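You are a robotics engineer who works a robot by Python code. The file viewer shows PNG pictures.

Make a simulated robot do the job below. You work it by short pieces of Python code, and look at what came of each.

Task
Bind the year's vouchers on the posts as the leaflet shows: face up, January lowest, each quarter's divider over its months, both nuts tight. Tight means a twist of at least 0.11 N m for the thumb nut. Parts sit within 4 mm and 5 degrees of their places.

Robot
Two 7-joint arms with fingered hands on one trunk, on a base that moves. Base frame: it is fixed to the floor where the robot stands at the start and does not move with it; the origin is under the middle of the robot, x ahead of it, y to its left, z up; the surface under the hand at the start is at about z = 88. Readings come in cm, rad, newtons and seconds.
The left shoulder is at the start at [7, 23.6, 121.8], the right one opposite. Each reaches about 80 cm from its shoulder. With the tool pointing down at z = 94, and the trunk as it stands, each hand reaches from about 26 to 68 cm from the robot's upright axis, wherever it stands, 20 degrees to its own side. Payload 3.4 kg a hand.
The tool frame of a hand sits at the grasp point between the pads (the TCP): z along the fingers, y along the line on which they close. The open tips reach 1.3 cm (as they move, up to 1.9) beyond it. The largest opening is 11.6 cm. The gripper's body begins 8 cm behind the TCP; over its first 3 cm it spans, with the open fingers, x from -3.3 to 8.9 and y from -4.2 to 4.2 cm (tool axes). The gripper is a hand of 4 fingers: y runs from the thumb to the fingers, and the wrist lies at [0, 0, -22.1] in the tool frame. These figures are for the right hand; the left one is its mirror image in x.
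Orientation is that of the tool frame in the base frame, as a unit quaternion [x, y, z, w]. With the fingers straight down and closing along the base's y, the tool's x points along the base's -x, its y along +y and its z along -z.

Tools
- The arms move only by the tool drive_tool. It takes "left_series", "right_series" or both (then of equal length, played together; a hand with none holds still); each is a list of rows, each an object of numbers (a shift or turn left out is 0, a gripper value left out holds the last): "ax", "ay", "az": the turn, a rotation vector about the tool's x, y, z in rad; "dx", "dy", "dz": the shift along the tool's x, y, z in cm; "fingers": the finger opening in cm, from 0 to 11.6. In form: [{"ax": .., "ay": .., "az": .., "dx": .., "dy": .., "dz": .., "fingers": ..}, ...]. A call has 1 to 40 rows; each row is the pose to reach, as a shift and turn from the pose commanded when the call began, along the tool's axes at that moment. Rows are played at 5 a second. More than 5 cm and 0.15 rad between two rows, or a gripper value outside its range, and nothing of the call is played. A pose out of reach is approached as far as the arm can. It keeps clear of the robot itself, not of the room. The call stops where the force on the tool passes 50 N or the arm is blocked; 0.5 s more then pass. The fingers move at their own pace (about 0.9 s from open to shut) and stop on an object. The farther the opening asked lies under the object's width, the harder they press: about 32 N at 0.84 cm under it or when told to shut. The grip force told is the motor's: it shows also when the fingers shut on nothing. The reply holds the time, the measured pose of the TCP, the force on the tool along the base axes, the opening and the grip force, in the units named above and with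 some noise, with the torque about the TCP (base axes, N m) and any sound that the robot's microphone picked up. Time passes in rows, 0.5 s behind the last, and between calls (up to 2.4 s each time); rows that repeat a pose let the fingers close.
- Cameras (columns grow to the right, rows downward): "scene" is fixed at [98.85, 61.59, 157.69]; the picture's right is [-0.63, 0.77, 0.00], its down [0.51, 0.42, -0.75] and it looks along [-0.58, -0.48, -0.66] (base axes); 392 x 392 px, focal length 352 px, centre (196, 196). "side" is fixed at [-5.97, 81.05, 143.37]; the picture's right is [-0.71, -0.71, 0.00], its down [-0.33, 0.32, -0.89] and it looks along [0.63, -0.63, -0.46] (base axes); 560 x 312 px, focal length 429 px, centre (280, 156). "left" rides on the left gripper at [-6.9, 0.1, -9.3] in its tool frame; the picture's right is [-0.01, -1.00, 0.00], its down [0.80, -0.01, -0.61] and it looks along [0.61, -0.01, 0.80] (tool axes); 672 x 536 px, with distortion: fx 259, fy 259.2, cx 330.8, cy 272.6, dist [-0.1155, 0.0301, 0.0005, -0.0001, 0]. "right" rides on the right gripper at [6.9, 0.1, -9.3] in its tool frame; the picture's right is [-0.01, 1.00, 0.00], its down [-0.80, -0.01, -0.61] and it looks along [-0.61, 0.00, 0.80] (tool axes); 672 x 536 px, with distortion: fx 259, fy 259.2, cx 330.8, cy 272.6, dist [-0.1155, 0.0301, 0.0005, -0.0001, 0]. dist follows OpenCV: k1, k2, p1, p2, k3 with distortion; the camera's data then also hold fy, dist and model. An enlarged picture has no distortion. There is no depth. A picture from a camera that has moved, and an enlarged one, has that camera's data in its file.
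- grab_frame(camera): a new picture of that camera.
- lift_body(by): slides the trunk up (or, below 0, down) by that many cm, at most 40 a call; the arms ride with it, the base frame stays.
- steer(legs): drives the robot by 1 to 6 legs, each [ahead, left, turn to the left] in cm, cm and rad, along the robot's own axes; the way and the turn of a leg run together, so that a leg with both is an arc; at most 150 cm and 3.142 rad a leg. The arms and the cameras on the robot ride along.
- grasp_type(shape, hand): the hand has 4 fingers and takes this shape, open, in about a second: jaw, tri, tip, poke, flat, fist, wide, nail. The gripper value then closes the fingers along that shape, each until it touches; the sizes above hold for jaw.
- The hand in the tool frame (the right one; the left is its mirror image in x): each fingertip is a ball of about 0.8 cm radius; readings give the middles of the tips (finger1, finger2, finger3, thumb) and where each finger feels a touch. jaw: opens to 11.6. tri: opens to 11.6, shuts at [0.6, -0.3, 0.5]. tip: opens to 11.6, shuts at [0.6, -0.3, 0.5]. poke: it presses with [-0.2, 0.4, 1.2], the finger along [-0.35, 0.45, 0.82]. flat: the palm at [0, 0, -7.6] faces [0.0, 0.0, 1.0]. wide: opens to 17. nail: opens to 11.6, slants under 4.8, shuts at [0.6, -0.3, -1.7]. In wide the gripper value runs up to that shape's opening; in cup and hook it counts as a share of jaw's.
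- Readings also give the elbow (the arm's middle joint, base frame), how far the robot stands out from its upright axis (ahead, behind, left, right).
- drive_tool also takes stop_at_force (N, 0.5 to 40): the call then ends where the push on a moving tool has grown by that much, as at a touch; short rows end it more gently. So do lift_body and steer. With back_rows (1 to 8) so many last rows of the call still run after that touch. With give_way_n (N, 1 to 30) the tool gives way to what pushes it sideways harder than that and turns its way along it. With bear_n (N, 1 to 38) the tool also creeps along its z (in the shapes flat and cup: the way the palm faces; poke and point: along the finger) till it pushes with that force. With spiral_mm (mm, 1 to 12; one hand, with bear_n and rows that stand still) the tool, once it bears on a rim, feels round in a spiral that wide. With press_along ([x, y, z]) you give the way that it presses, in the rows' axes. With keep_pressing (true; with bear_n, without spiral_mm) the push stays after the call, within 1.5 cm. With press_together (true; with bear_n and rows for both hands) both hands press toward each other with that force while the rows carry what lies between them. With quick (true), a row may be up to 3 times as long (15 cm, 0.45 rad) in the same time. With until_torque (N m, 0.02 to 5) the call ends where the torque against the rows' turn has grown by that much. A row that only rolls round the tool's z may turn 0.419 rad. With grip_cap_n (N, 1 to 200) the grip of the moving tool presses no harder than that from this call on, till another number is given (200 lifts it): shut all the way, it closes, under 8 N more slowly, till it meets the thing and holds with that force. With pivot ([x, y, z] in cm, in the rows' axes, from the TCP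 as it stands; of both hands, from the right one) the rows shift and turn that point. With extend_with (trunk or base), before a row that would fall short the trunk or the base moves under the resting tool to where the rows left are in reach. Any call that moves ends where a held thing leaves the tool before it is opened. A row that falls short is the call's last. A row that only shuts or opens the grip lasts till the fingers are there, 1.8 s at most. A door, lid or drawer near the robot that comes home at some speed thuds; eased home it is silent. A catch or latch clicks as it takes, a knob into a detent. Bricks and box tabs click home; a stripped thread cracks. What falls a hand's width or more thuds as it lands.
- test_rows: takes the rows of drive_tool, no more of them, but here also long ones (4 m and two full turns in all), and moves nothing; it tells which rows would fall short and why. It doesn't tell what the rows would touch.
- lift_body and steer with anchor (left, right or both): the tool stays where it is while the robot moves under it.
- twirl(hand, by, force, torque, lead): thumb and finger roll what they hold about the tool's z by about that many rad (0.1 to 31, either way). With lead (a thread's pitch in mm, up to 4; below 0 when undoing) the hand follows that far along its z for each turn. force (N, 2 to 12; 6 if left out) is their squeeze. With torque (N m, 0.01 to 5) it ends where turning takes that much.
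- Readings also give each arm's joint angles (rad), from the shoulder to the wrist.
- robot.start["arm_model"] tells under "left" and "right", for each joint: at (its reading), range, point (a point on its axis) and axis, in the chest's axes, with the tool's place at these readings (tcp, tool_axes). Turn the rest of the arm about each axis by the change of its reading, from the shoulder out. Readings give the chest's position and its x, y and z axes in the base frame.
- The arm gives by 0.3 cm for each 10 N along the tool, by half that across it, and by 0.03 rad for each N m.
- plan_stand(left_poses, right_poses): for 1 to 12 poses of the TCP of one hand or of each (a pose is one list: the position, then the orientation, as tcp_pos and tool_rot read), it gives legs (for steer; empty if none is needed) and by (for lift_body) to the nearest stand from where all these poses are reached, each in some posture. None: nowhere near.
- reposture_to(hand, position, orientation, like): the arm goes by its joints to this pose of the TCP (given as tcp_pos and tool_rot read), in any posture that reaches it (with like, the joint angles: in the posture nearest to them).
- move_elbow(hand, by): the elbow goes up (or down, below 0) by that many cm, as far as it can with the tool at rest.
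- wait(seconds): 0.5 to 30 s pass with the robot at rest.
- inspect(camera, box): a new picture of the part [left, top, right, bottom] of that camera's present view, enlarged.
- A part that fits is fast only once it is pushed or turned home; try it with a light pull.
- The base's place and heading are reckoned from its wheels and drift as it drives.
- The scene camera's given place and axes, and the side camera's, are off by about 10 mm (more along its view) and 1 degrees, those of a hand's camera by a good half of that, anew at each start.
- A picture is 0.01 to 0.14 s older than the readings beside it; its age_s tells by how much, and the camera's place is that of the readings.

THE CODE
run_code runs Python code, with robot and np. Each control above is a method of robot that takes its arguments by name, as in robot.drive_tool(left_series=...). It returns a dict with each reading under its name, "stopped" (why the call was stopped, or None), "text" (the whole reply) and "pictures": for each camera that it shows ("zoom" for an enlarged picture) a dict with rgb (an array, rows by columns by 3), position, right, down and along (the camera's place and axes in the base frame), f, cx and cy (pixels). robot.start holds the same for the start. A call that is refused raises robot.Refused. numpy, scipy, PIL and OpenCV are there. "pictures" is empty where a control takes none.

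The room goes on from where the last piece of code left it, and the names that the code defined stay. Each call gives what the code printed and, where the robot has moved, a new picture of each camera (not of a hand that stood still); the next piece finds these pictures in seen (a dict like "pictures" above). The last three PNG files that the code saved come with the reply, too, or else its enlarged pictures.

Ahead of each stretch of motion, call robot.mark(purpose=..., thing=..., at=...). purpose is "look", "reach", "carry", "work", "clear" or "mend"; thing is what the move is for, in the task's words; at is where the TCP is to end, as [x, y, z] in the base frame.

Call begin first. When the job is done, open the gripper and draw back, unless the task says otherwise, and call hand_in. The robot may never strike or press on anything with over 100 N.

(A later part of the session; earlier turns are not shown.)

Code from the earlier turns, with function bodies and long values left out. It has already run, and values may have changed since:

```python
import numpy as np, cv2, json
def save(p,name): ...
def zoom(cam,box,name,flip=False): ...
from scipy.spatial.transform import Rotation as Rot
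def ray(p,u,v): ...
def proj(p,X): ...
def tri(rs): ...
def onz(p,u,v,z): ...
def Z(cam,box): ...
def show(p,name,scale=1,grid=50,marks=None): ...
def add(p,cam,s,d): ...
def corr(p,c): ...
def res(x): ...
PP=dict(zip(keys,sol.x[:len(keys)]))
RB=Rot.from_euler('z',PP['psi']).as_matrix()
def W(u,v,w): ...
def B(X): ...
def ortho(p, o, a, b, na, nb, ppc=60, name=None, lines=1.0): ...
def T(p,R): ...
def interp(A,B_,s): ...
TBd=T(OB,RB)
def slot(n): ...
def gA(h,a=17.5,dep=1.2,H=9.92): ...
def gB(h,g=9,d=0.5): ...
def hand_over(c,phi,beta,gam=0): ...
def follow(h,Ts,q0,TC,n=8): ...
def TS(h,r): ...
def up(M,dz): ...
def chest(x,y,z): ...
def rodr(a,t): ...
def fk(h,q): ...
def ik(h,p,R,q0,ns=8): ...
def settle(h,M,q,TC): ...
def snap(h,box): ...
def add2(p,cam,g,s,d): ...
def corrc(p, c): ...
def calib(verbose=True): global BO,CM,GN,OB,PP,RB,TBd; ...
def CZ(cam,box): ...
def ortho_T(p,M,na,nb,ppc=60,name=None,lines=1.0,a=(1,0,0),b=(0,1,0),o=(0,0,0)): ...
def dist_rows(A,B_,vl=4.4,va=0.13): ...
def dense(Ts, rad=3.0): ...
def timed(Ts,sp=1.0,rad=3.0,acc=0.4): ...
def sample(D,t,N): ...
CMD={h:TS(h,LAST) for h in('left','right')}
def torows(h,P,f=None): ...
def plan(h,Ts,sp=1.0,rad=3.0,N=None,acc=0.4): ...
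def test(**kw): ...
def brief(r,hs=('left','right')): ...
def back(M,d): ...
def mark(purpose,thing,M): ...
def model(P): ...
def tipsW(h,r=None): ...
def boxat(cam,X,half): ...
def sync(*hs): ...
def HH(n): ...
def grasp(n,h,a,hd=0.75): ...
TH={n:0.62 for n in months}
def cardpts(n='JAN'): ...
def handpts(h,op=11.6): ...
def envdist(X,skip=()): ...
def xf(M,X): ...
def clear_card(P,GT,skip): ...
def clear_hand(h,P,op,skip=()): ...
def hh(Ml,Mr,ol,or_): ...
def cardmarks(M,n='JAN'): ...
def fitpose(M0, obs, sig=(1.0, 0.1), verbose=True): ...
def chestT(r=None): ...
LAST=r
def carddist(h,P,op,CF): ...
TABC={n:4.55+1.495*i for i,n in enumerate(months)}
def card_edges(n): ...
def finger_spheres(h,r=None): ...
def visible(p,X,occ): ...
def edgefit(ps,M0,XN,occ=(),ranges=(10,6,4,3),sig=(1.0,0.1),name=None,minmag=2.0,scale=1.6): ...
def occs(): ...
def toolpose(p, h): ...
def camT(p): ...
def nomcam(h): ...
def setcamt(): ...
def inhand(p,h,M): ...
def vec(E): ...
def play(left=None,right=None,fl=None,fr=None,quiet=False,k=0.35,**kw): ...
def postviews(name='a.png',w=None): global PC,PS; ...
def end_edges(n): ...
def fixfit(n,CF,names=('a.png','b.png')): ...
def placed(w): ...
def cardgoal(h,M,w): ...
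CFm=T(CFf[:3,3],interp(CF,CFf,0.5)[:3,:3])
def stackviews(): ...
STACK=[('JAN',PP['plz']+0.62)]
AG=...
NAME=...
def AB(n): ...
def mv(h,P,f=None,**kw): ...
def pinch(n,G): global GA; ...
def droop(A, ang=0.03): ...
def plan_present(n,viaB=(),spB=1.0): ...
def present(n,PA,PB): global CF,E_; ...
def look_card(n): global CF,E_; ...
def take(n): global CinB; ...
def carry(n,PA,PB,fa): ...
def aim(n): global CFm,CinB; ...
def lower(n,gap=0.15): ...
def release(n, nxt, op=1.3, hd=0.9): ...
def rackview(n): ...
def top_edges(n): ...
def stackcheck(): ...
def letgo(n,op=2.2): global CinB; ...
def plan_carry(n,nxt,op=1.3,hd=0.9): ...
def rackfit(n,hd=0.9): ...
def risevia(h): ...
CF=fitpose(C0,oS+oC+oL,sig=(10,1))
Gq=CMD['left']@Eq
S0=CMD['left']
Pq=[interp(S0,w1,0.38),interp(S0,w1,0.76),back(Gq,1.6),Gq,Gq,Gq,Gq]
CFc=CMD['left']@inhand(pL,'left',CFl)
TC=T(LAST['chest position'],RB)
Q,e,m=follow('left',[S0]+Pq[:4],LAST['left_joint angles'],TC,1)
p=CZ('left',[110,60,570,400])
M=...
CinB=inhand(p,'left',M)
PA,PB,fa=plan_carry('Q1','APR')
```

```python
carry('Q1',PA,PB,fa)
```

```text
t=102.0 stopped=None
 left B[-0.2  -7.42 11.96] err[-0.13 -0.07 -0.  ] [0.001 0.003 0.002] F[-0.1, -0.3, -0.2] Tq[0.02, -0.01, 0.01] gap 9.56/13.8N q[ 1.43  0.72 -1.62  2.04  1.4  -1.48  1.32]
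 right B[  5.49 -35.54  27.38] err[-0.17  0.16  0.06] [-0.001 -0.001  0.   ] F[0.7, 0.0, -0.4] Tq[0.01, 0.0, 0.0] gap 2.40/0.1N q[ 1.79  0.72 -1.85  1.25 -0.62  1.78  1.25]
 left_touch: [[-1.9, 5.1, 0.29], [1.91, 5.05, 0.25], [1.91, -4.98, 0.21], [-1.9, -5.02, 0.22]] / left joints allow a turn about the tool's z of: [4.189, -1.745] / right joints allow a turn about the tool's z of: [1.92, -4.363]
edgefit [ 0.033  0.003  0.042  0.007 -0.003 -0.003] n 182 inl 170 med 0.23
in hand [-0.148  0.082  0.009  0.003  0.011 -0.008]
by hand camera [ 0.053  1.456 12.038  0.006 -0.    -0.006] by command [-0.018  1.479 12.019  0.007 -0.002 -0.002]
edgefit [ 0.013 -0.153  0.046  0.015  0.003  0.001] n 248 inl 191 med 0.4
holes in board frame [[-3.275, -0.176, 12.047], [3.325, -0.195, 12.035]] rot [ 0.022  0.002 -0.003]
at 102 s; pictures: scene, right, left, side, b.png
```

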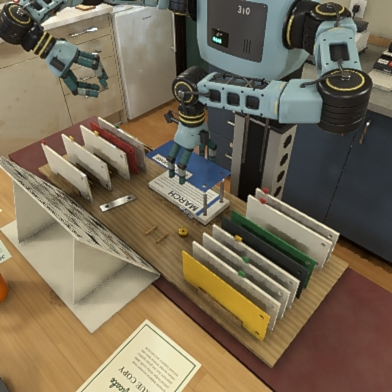

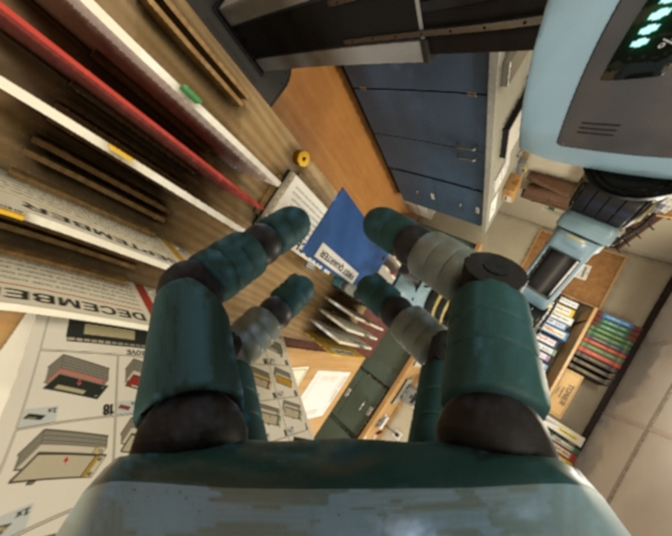

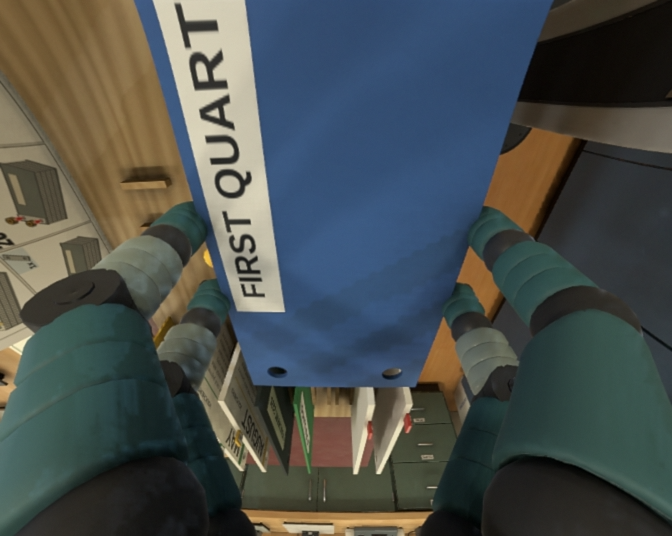

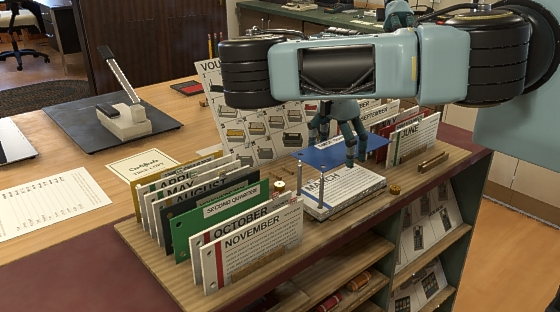

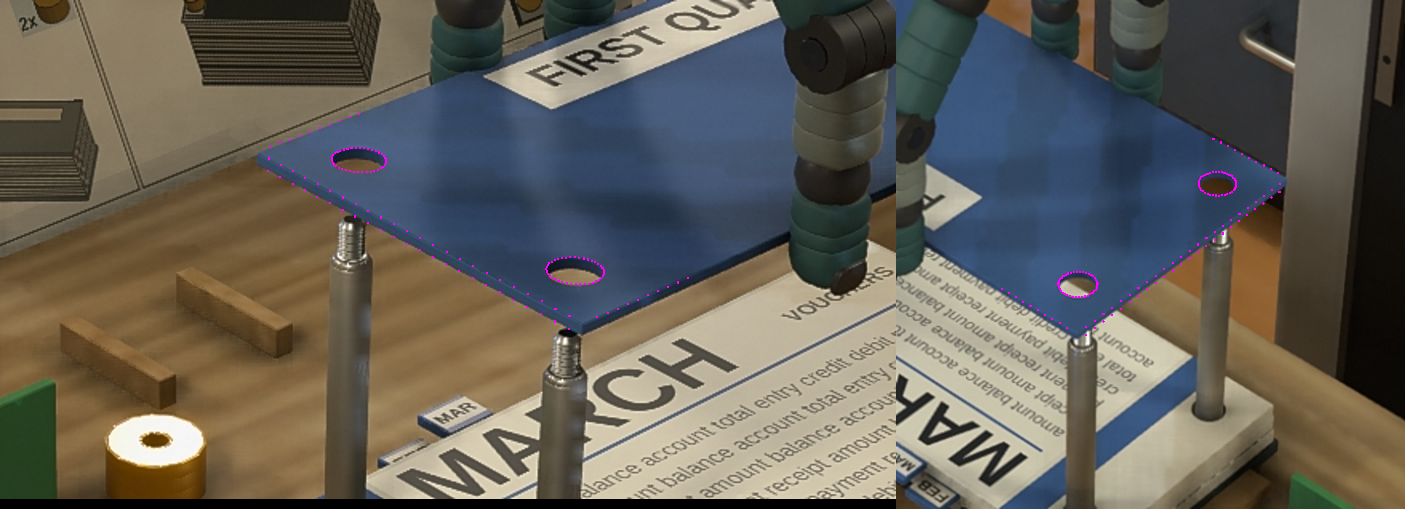

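```python
def aim(n):
    A,Bh=AB(n);global CinB,CFm
    p=CZ(Bh,[110,60,570,400])
    CF=edgefit([p],toolpose(p,Bh)@CinB,card_edges(n),occs());CinB=inhand(p,Bh,CF);print('in hand',vec(CinB@gB(Bh,AG[n][1],0)))
    CFc=CMD[Bh]@CinB
    print('by hand camera',vec(np.linalg.inv(TBd)@CF),'by command',vec(np.linalg.inv(TBd)@CFc))
    C0=interp(CF,CFc,0.5)
    CFf=fixfit(n,C0,('b.png',))
    dr=Rot.from_matrix(C0[:3,:3].T@CFf[:3,:3]).as_rotvec()
    R=C0[:3,:3]@Rot.from_rotvec(dr*[0,0.5,0.7]).as_matrix();hm=np.array([0,-1.5,TH[n]/2])
    CFm=T(xf(CFf,hm[None])[0]-R@hm,R)
def lower(n,gap=0.15):
    A,Bh=AB(n);top=STACK[-1][1];t=TH[n];g=AG[n][1]
    zmid=(CinB@gB(Bh,g,0))[2,3]
    wf=max(top+t/2+gap,top+0.55-zmid+0.1,0.55+1.36-zmid)
    for m,tp in STACK:
        if m in TABC:
            d=min(max(abs(g+s-TABC[m])-0.76-0.1,0) for s in(-1.9,1.9))
            if d<0.82: wf=max(wf,tp+0.1+0.55+np.sqrt(0.82**2-d*d)-zmid)
    w0=PP['ph']+t/2
    ws=[w0+0.5]+([w0-2.2] if wf<w0-3 else [])+[wf]
    P=plan(Bh,[cardgoal(Bh,CFm,w) for w in ws],0.12,rad=0.3)
    print('lower to',round(wf,2),'gap',round(wf-t/2-top,2),'rows',len(P))
    r=mv(Bh,P,stop_at_force=3)
    p=CZ(Bh,[110,60,570,400])
    M=edgefit([p],toolpose(p,Bh)@CinB,card_edges(n),occs(),name='c.png',scale=1.3);C2_=inhand(p,Bh,M);print('in hand',vec(C2_@gB(Bh,g,0)),'on board',vec(np.linalg.inv(TBd)@M))
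    return r
aim('Q1');r=lower('Q1');stackviews();
```

```text
edgefit [ 0. -0. -0.  0. -0. -0.] n 181 inl 169 med 0.23
in hand [-0.148  0.083  0.009  0.003  0.011 -0.008]
by hand camera [ 0.053  1.456 12.038  0.006 -0.    -0.006] by command [-0.018  1.479 12.019  0.007 -0.002 -0.002]
edgefit [ 0.013 -0.15   0.048  0.016  0.003  0.001] n 248 inl 191 med 0.39
holes in board frame [[-3.276, -0.171, 12.048], [3.324, -0.193, 12.036]] rot [ 0.022  0.002 -0.003]
lower to 3.79 gap 1.31 rows 16
t=105.8 stopped=None
 left B[ 0.09 -7.26  3.85] err[ 0.2  -0.07  0.09] [-0.001 -0.006 -0.005] F[-0.8, 0.1, 0.0] Tq[-0.03, -0.02, 0.0] gap 9.56/14.0N q[ 1.3   0.69 -1.73  1.95  1.23 -1.33  1.3 ]
 left_touch: [[-1.91, 5.02, 0.3], [1.91, 4.98, 0.14], [1.92, -5.0, 0.21], [-1.9, -4.98, 0.21]] / left joints allow a turn about the tool's z of: [4.363, -1.745]
edgefit [-0.006 -0.015  0.045  0.005  0.001  0.   ] n 178 inl 160 med 0.24
in hand [-0.163  0.081  0.005  0.004  0.015 -0.009] on board [ 0.145  1.456  3.769  0.004 -0.008 -0.003]
at 106 s; pictures: scene, left, side, c.png, a.png, b.png
```

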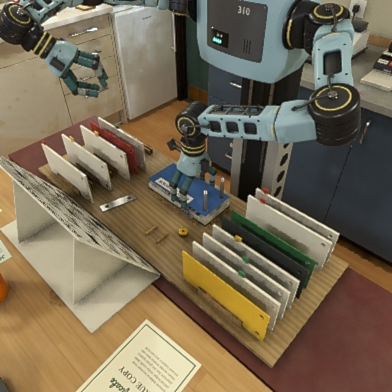

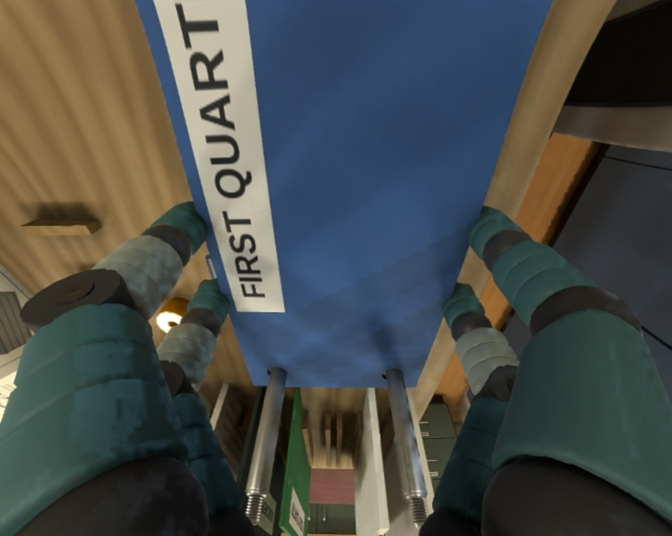

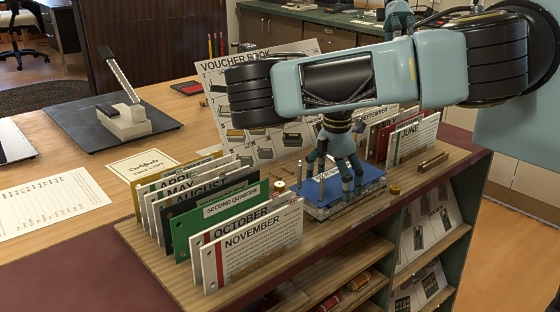

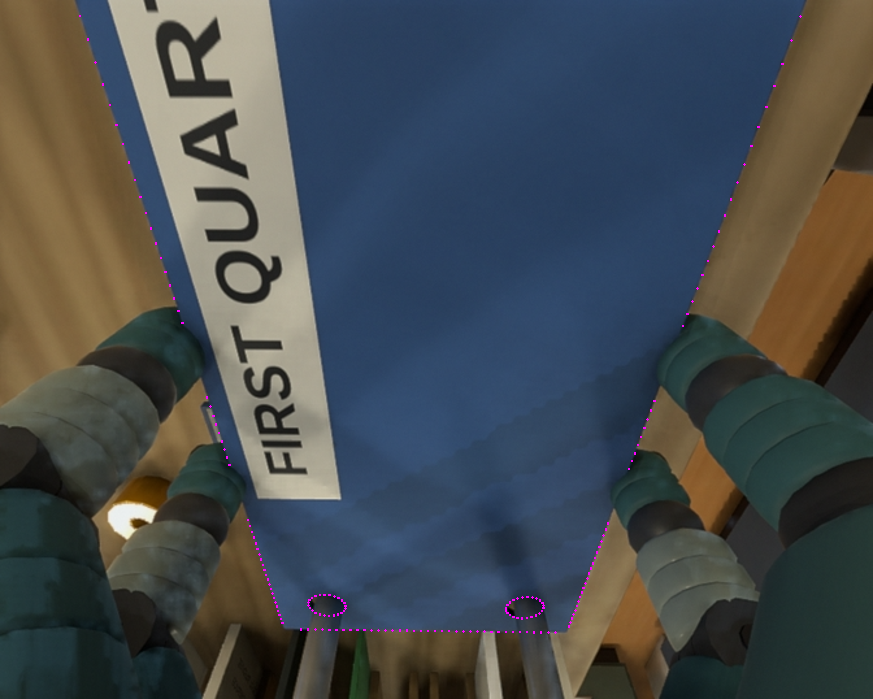

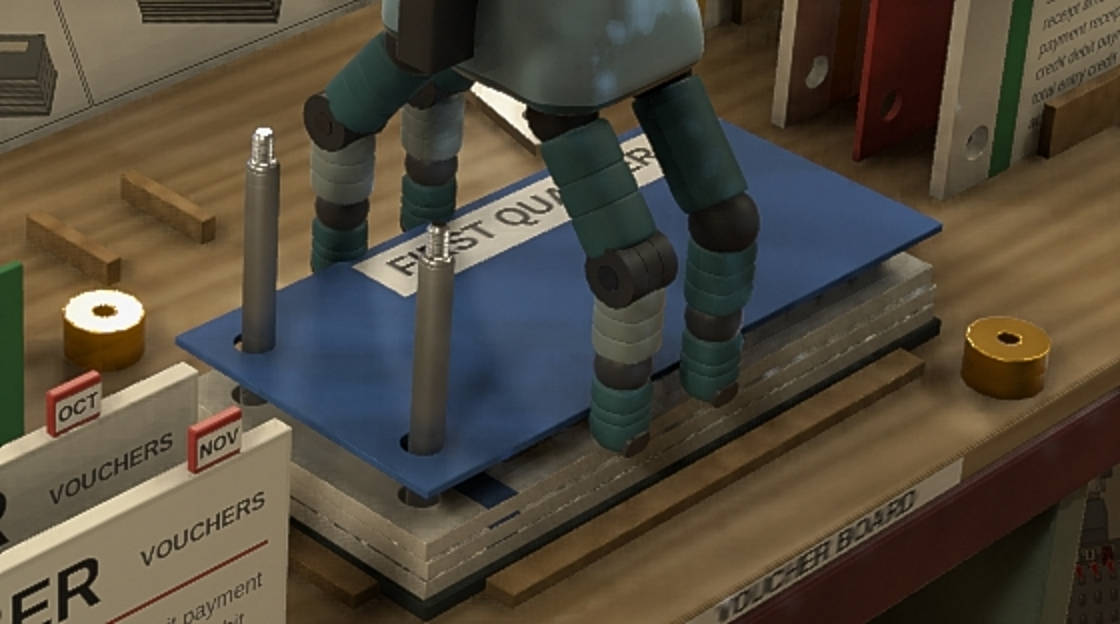

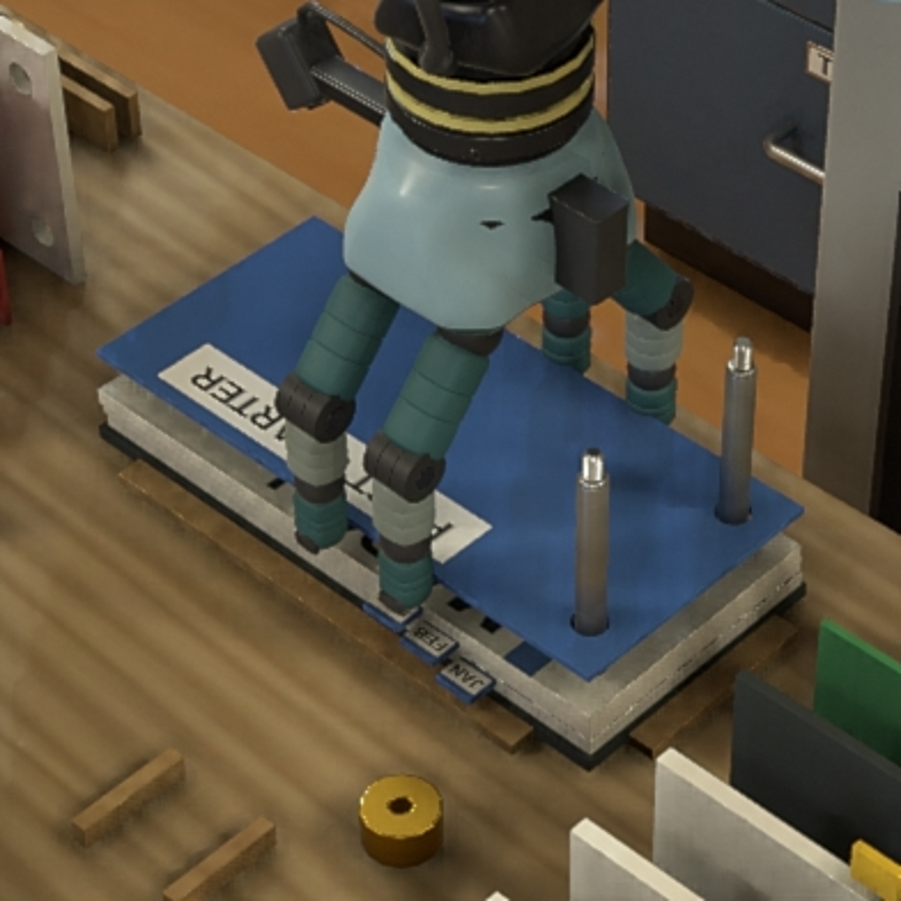

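```python
release('Q1','APR');stackcheck();G=rackfit('APR')
```

```text
12 every row is in reach [3.7 4.1 4.4 3.8 3.3 2.4 3.3 2.6 2.7 2.5 1.1 0.4]
t=110.6 stopped=None
 left B[16.61 14.76 12.01] err[-0.01  0.12 -0.08] [-0.003  0.003  0.005] F[-0.3, 0.0, 0.5] Tq[-0.04, 0.02, -0.01] gap 1.21/0.1N q[ 1.46  0.85 -1.59  1.25  1.54 -1.45  0.41]
 left joints allow a turn about the tool's z of: [3.316, -2.618]
edgefit [ 0.106 -0.057 -0.362 -0.011  0.015 -0.002] n 268 inl 223 med 0.25
Q1 centre off [ 0.08 -0.06  2.39] expected top 2.63 rot [-0.011  0.015 -0.002]
edgefit [ 0.163 -0.    -0.014  0.001 -0.    -0.001] n 144 inl 128 med 0.29
top edge in tool frame [ 0.12 -0.08  2.05]
 by command [-0.04  0.01  2.09]
at 111 s; pictures: scene, left, side, a.png, b.png, c.png
```

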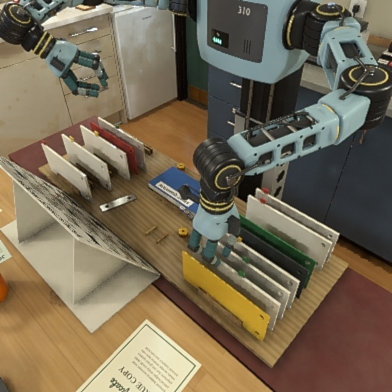

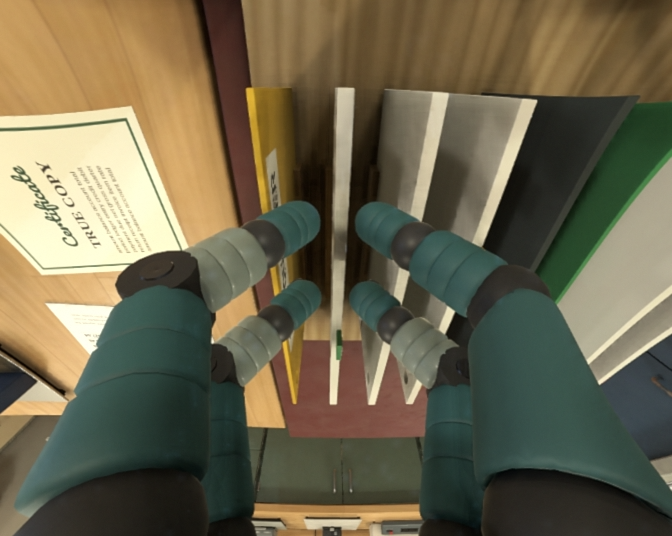

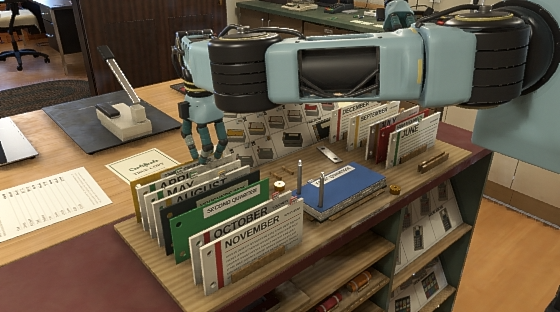

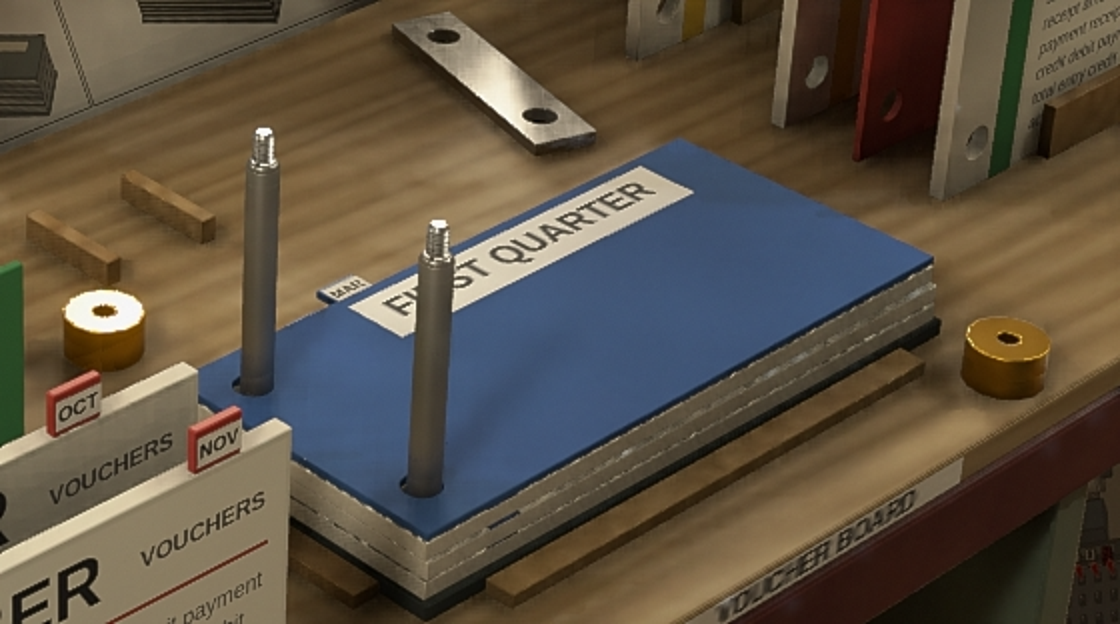

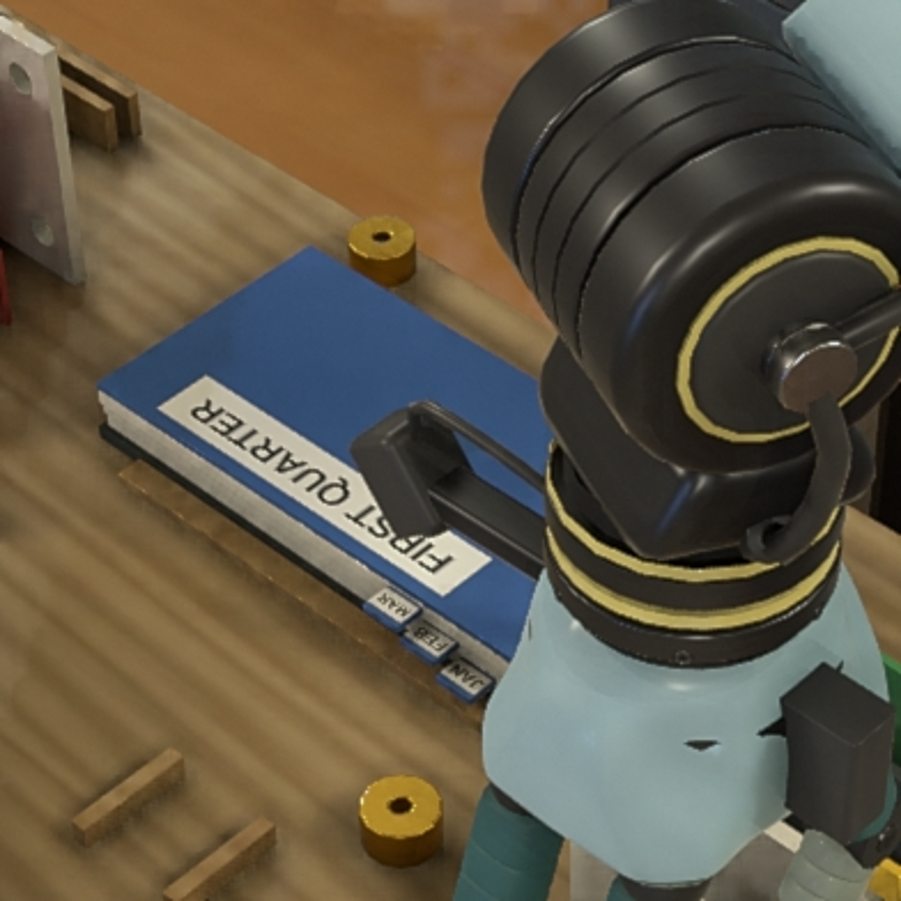

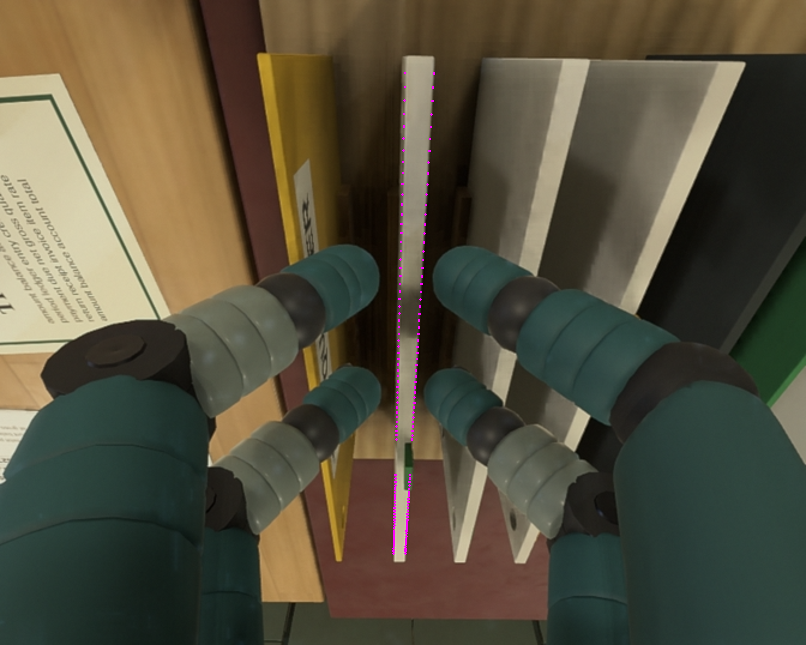

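```python
pinch('APR',G);PA,PB=plan_present('APR')
```

```text
t=113.5 stopped=None
 left B[16.53 14.61  9.4 ] err[-0.01 -0.05 -0.07] [-0.001  0.001  0.001] F[-0.7, 0.4, -0.1] Tq[0.03, -0.03, -0.08] gap 0.25/25.4N q[ 1.41  0.83 -1.6   1.23  1.52 -1.4   0.4 ]
 left_touch: [[-1.8, 0.4, 0.44], [1.88, 0.43, 0.49], [1.9, -0.19, 0.42], [-1.9, -0.19, 0.38]] / left joints allow a turn about the tool's z of: [3.316, -2.618]
grip in card [  4.457 -15.808   0.088]
21 card/env 1.7 B/env 6.2 B/card 1.3 hands 1.1
every row is in reach
at 114 s; pictures: scene, left, side
```

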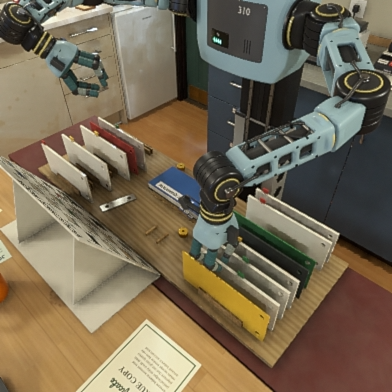

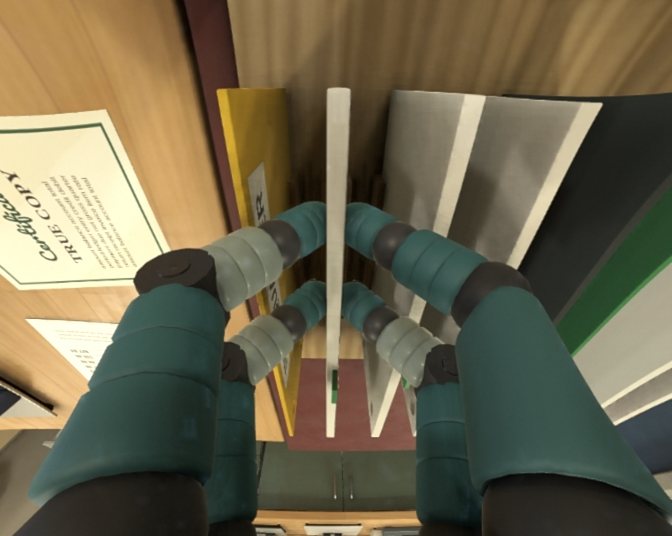

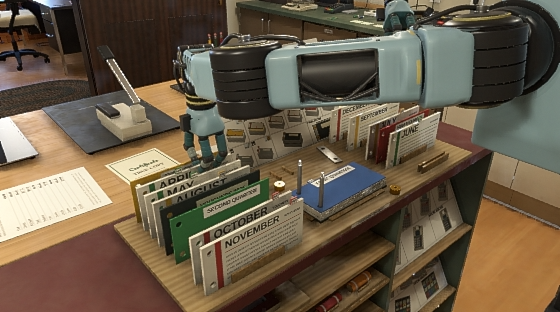

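```python
present('APR',PA,PB)
```

```text
t=118.3 stopped=None
 left B[ 5.82 -0.17 24.3 ] err[ 0.05 -0.07  0.04] [-0.001 -0.003 -0.   ] F[-0.3, -0.1, -1.6] Tq[-0.01, -0.05, 0.01] gap 0.26/25.3N q[ 1.46  0.92 -1.4   1.47  2.24 -1.64  1.59]
 right B[-2.7  -0.38 22.55] err[-0.16  0.11 -0.02] [0.001 0.002 0.001] F[-0.6, -0.5, 0.8] Tq[-0.01, 0.02, -0.01] gap 11.49/0.0N q[ 1.91  0.12 -1.89  2.08 -2.34  0.79  1.43]
 left_touch: [[-1.88, 0.37, 0.43], [1.87, 0.4, 0.43], [1.92, -0.23, 0.36], [-2.01, -0.21, 0.4]] / left joints allow a turn about the tool's z of: [4.712, -1.571] / right joints allow a turn about the tool's z of: [2.618, -2.269]
edgefit [-0.335  0.028  0.324  0.004  0.044  0.008] n 276 inl 243 med 0.25
move in [ 0.074  0.263  2.103 -0.044 -0.003 -0.009]
at 118 s; pictures: scene, right, left, side, a.png
```

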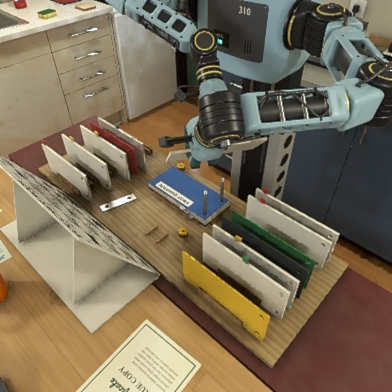

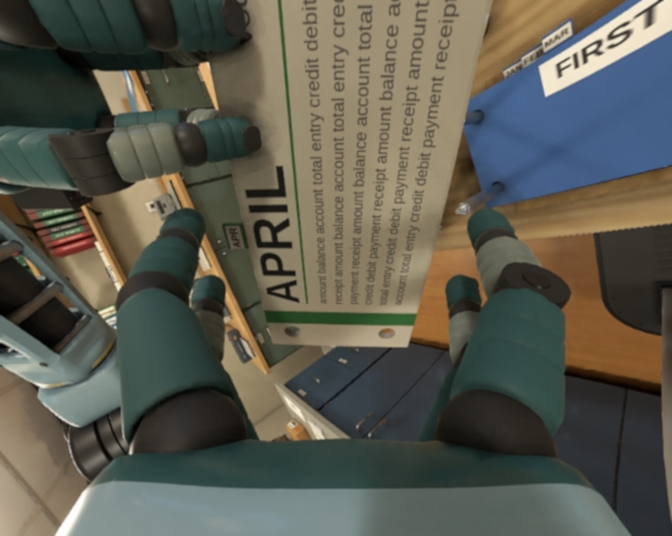

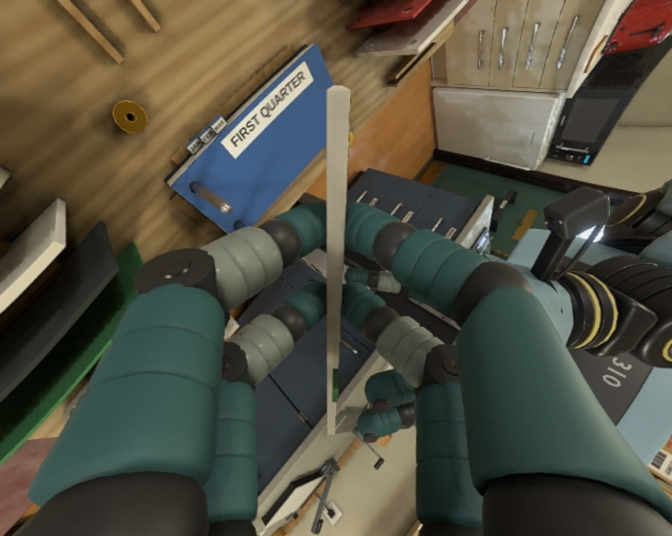

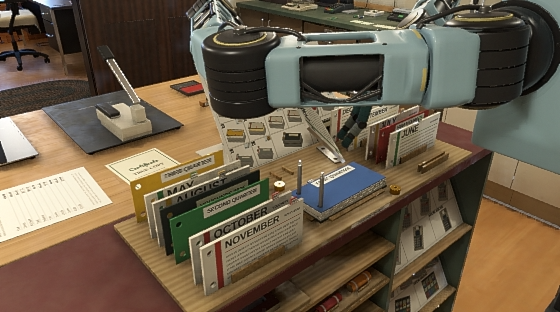

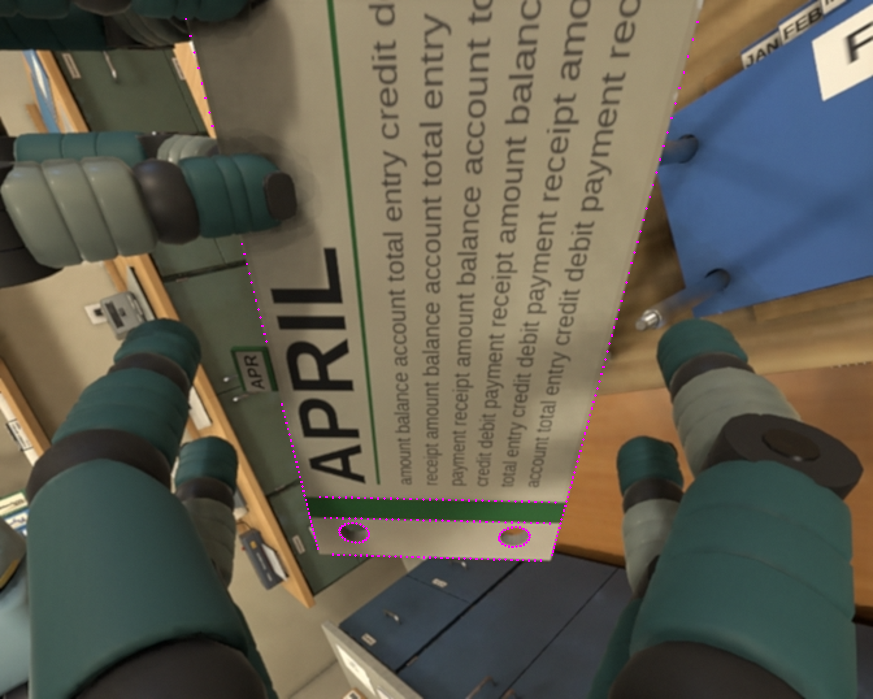

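```python
_droop=droop
def droop(A,ang=None): return _droop(A,0.03 if A=='right' else -0.02)
p=CZ('right',[110,60,570,400])
def oncard(p,M,u,v,z):
    o,d=ray(p,u,v);Mi=np.linalg.inv(M);o=xf(Mi,o[None])[0];d=Mi[:3,:3]@d;return o+d*(z-o[2])/d[2]
tc=np.array([oncard(p,CF,u/1.3,v/1.3,0.31) for u,v in[(232,347),(266,347),(243,393),(276,391)]]);print(tc)
g=-tc[:,1].mean();assert abs(g-9.03)<0.3
AG['APR']=(15.8,g);E_=inhand(p,'right',CF)@gB('right',g,0.0)
take('APR');letgo('APR')
PA,PB,fa=plan_carry('APR','MAY')
```

```text
[[ 6.098 -9.98   0.31 ]
 [ 5.057 -9.987  0.31 ]
 [ 6.197 -8.347  0.31 ]
 [ 5.092 -8.437  0.31 ]]
t=121.6 stopped=None
 right B[-1.49  0.79 20.81] err[ 0.11  0.12 -0.1 ] [ 0.003 -0.005  0.004] F[0.9, 2.1, 1.3] Tq[-0.08, -0.04, 0.03] gap 9.99/13.4N q[ 1.88  0.06 -1.92  1.98 -2.28  0.75  1.35]
 left_touch: [[-1.86, 0.42, 0.36], [1.88, 0.41, 0.44], [1.95, -0.27, 0.43], [-1.84, -0.24, 0.41]] / right_touch: [[1.86, 4.96, 0.09], [-1.99, 5.05, 0.09], [-1.95, -5.01, -0.08], [1.91, -5.0, 0.11]] / right joints allow a turn about the tool's z of: [2.793, -1.92]
[[1.86, 4.96, 0.09], [-1.99, 5.05, 0.09], [-1.95, -5.01, -0.08], [1.91, -5.0, 0.11]]
edgefit [-0.037  0.107  0.183 -0.002 -0.003  0.004] n 244 inl 224 med 0.23
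in hand [-0.107 -0.003 -0.105  0.003  0.002 -0.004]
None 2.15 [[1.84, 5.01, 0.03], [-1.87, 4.97, 0.11], [-1.87, -4.94, 0.03], [1.9, -5.0, 0.18]] [0.9, -0.8, 0.2]
edgefit [ 0.015 -0.006 -0.017 -0.001  0.002 -0.003] n 243 inl 220 med 0.24
in hand after letting go [-0.102  0.008 -0.102  0.001  0.004 -0.002]
17 card/env 1.8 B/env 4.5 A/env 0.5 A/card [ 0.6  2.3  3.8  4.5  5.6  7.2  8.6  9.6  9.9  9.6  9.6 10.1 10.7 10.6 10.6 11.8 12. ] hands 1.1
every row is in reach
at 123 s; pictures: scene, right, left, side, a.png
```

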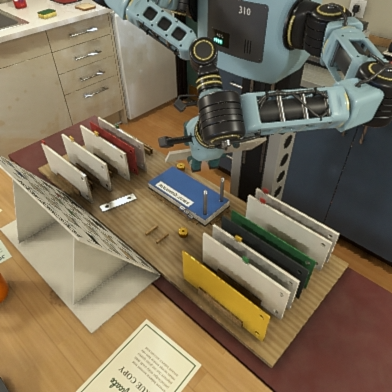

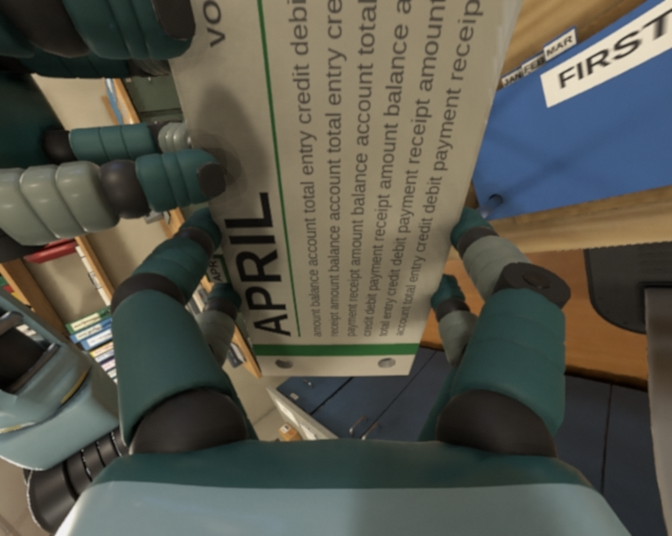

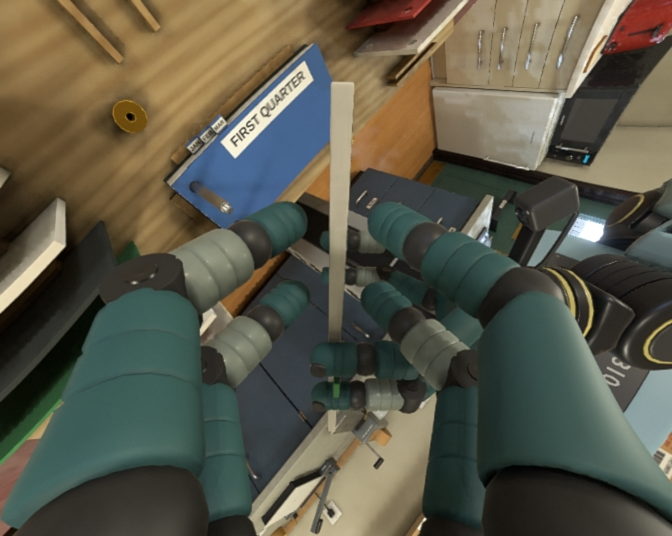

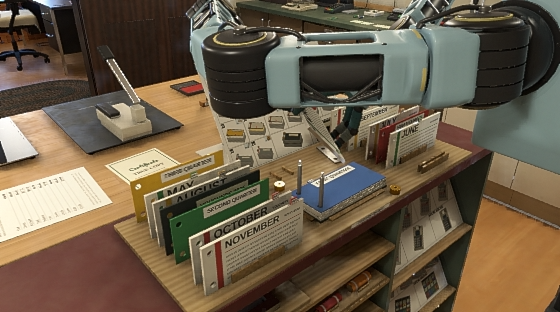

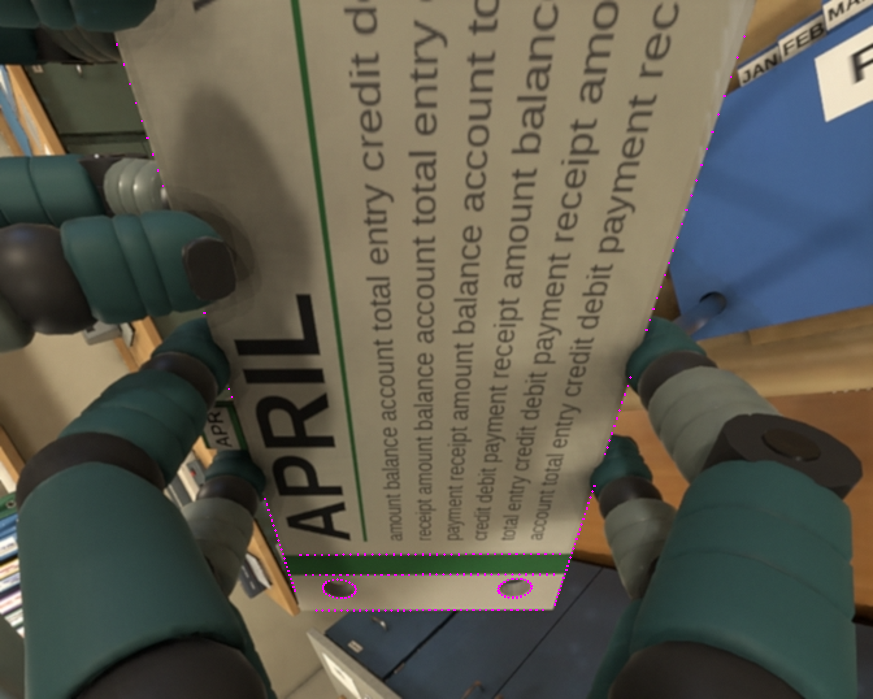

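```python
PA,PB,fa=plan_carry('APR',None);carry('APR',PA,PB,fa)
```

```text
17 card/env 1.8 B/env 4.5 A/env 11.5 A/card [ 0.6  1.8  3.7  4.8  5.5  6.4  7.1  7.6  7.9  8.   8.2  8.4  9.2 10.2 11.4 13.4 14.3] hands 1.1
every row is in reach
t=127.2 stopped=None
 left B[ 8.04  3.36 28.56] err[ 0.03  0.04 -0.12] [-0.    -0.001  0.001] F[0.7, -0.3, 0.3] Tq[0.02, 0.01, 0.0] gap 2.15/0.0N q[ 1.54  0.89 -1.38  1.29  2.26 -1.8   1.55]
 right B[ 0.01 -8.08 11.89] err[ 0.   -0.3  -0.14] [-0.003  0.006  0.003] F[0.4, 0.4, 0.0] Tq[-0.01, 0.01, 0.01] gap 9.98/13.8N q[ 1.72 -0.09 -1.92  1.44 -1.36  1.23  1.47]
 right_touch: [[1.89, 5.11, 0.13], [-1.85, 5.0, 0.07], [-1.89, -4.92, 0.08], [1.92, -4.97, 0.09]] / left joints allow a turn about the tool's z of: [4.538, -1.571] / right joints allow a turn about the tool's z of: [1.571, -4.363]
edgefit [ 0.022 -0.024  0.031  0.004 -0.004 -0.003] n 260 inl 231 med 0.25
in hand [-0.077  0.011 -0.097  0.004 -0.     0.001]
by hand camera [-0.104  1.362 11.888  0.003  0.001 -0.   ] by command [ 0.012  1.373 12.107  0.003 -0.001 -0.002]
edgefit [ 0.1   -0.202 -0.025  0.002  0.004  0.001] n 390 inl 316 med 0.46
holes in board frame [[-3.245, -0.336, 11.976], [3.354, -0.333, 11.953]] rot [0.005 0.003 0.   ]
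at 127 s; pictures: scene, right, left, side, b.png
```

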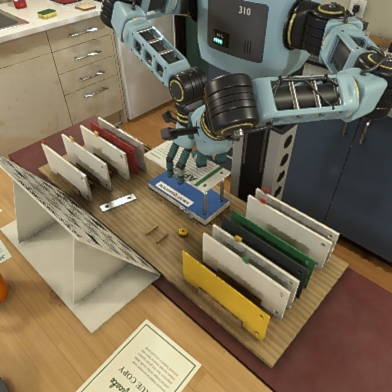

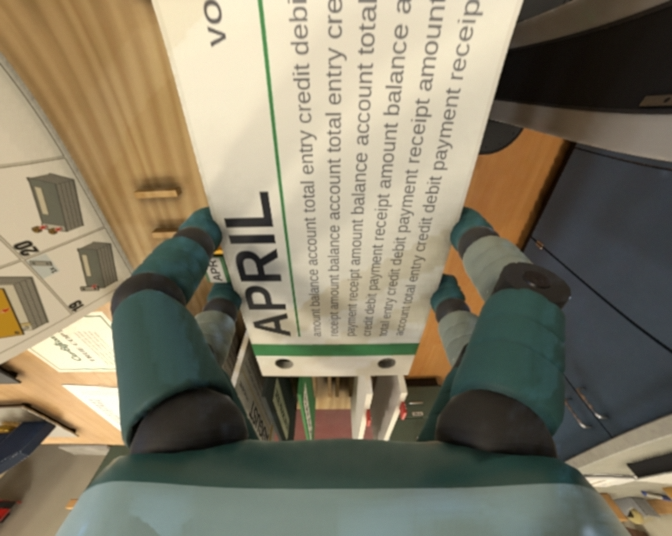

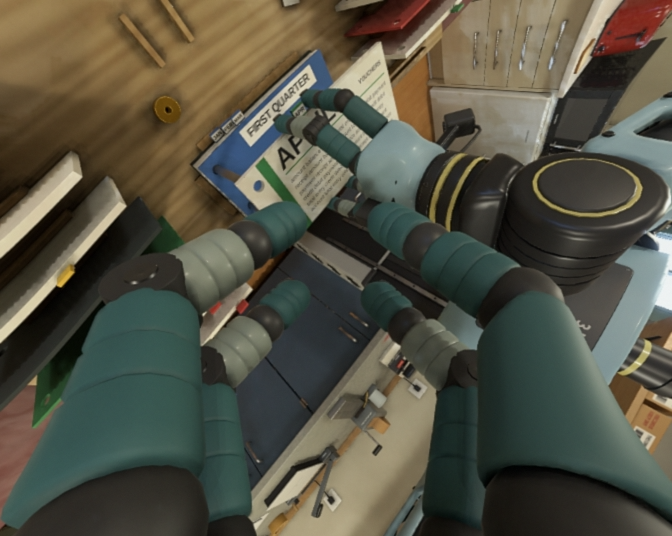

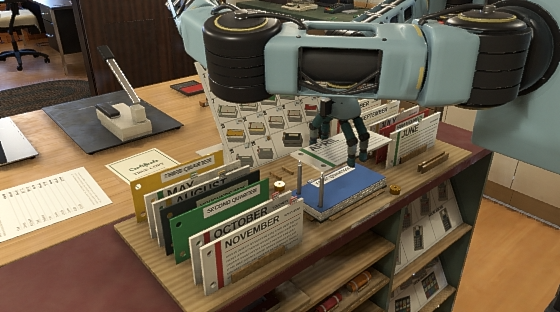

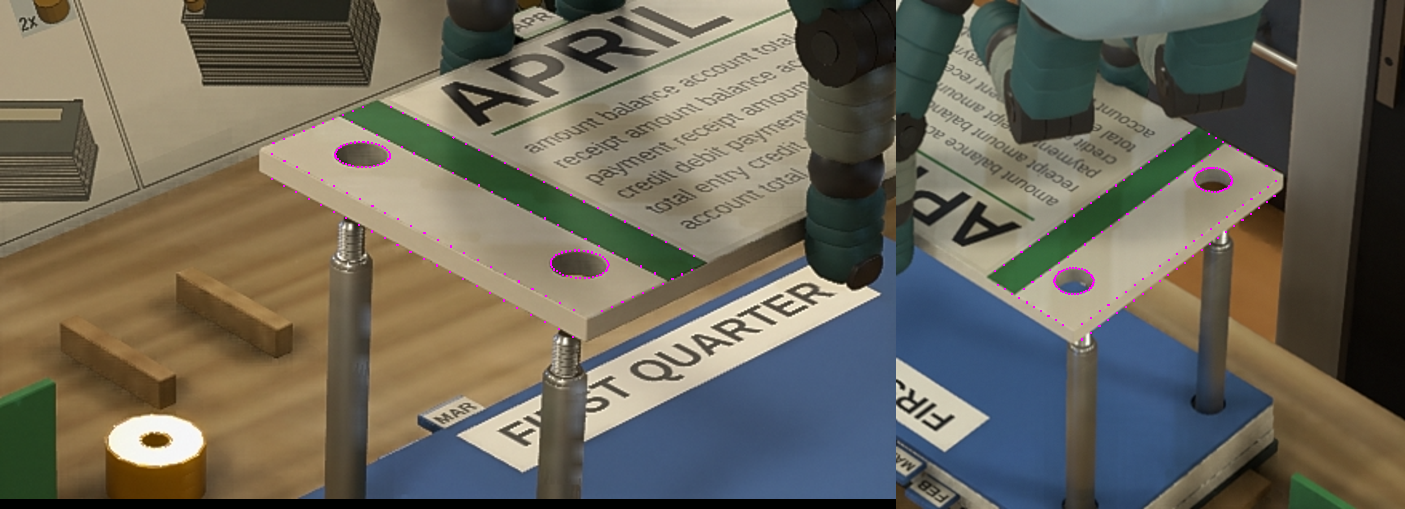

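```python
r=lower('APR');stackviews();
```

```text
lower to 3.9 gap 0.96 rows 16
t=130.9 stopped=None
 right B[ 0.   -7.49  3.95] err[0.05 0.06 0.01] [0.001 0.006 0.002] F[-0.5, 0.6, -0.4] Tq[0.01, -0.01, 0.0] gap 9.98/14.1N q[ 1.57 -0.16 -2.03  1.33 -1.45  1.12  1.46]
 right_touch: [[1.87, 4.97, 0.12], [-1.92, 5.04, 0.06], [-1.95, -5.05, 0.1], [1.9, -5.03, 0.13]] / right joints allow a turn about the tool's z of: [1.571, -4.363]
edgefit [-0.001  0.013 -0.012 -0.     0.002  0.001] n 259 inl 241 med 0.23
in hand [-0.091  0.008 -0.087  0.003  0.     0.001] on board [-0.018  1.691  3.955  0.002  0.002  0.002]
at 131 s; pictures: scene, right, side, c.png, a.png, b.png
```

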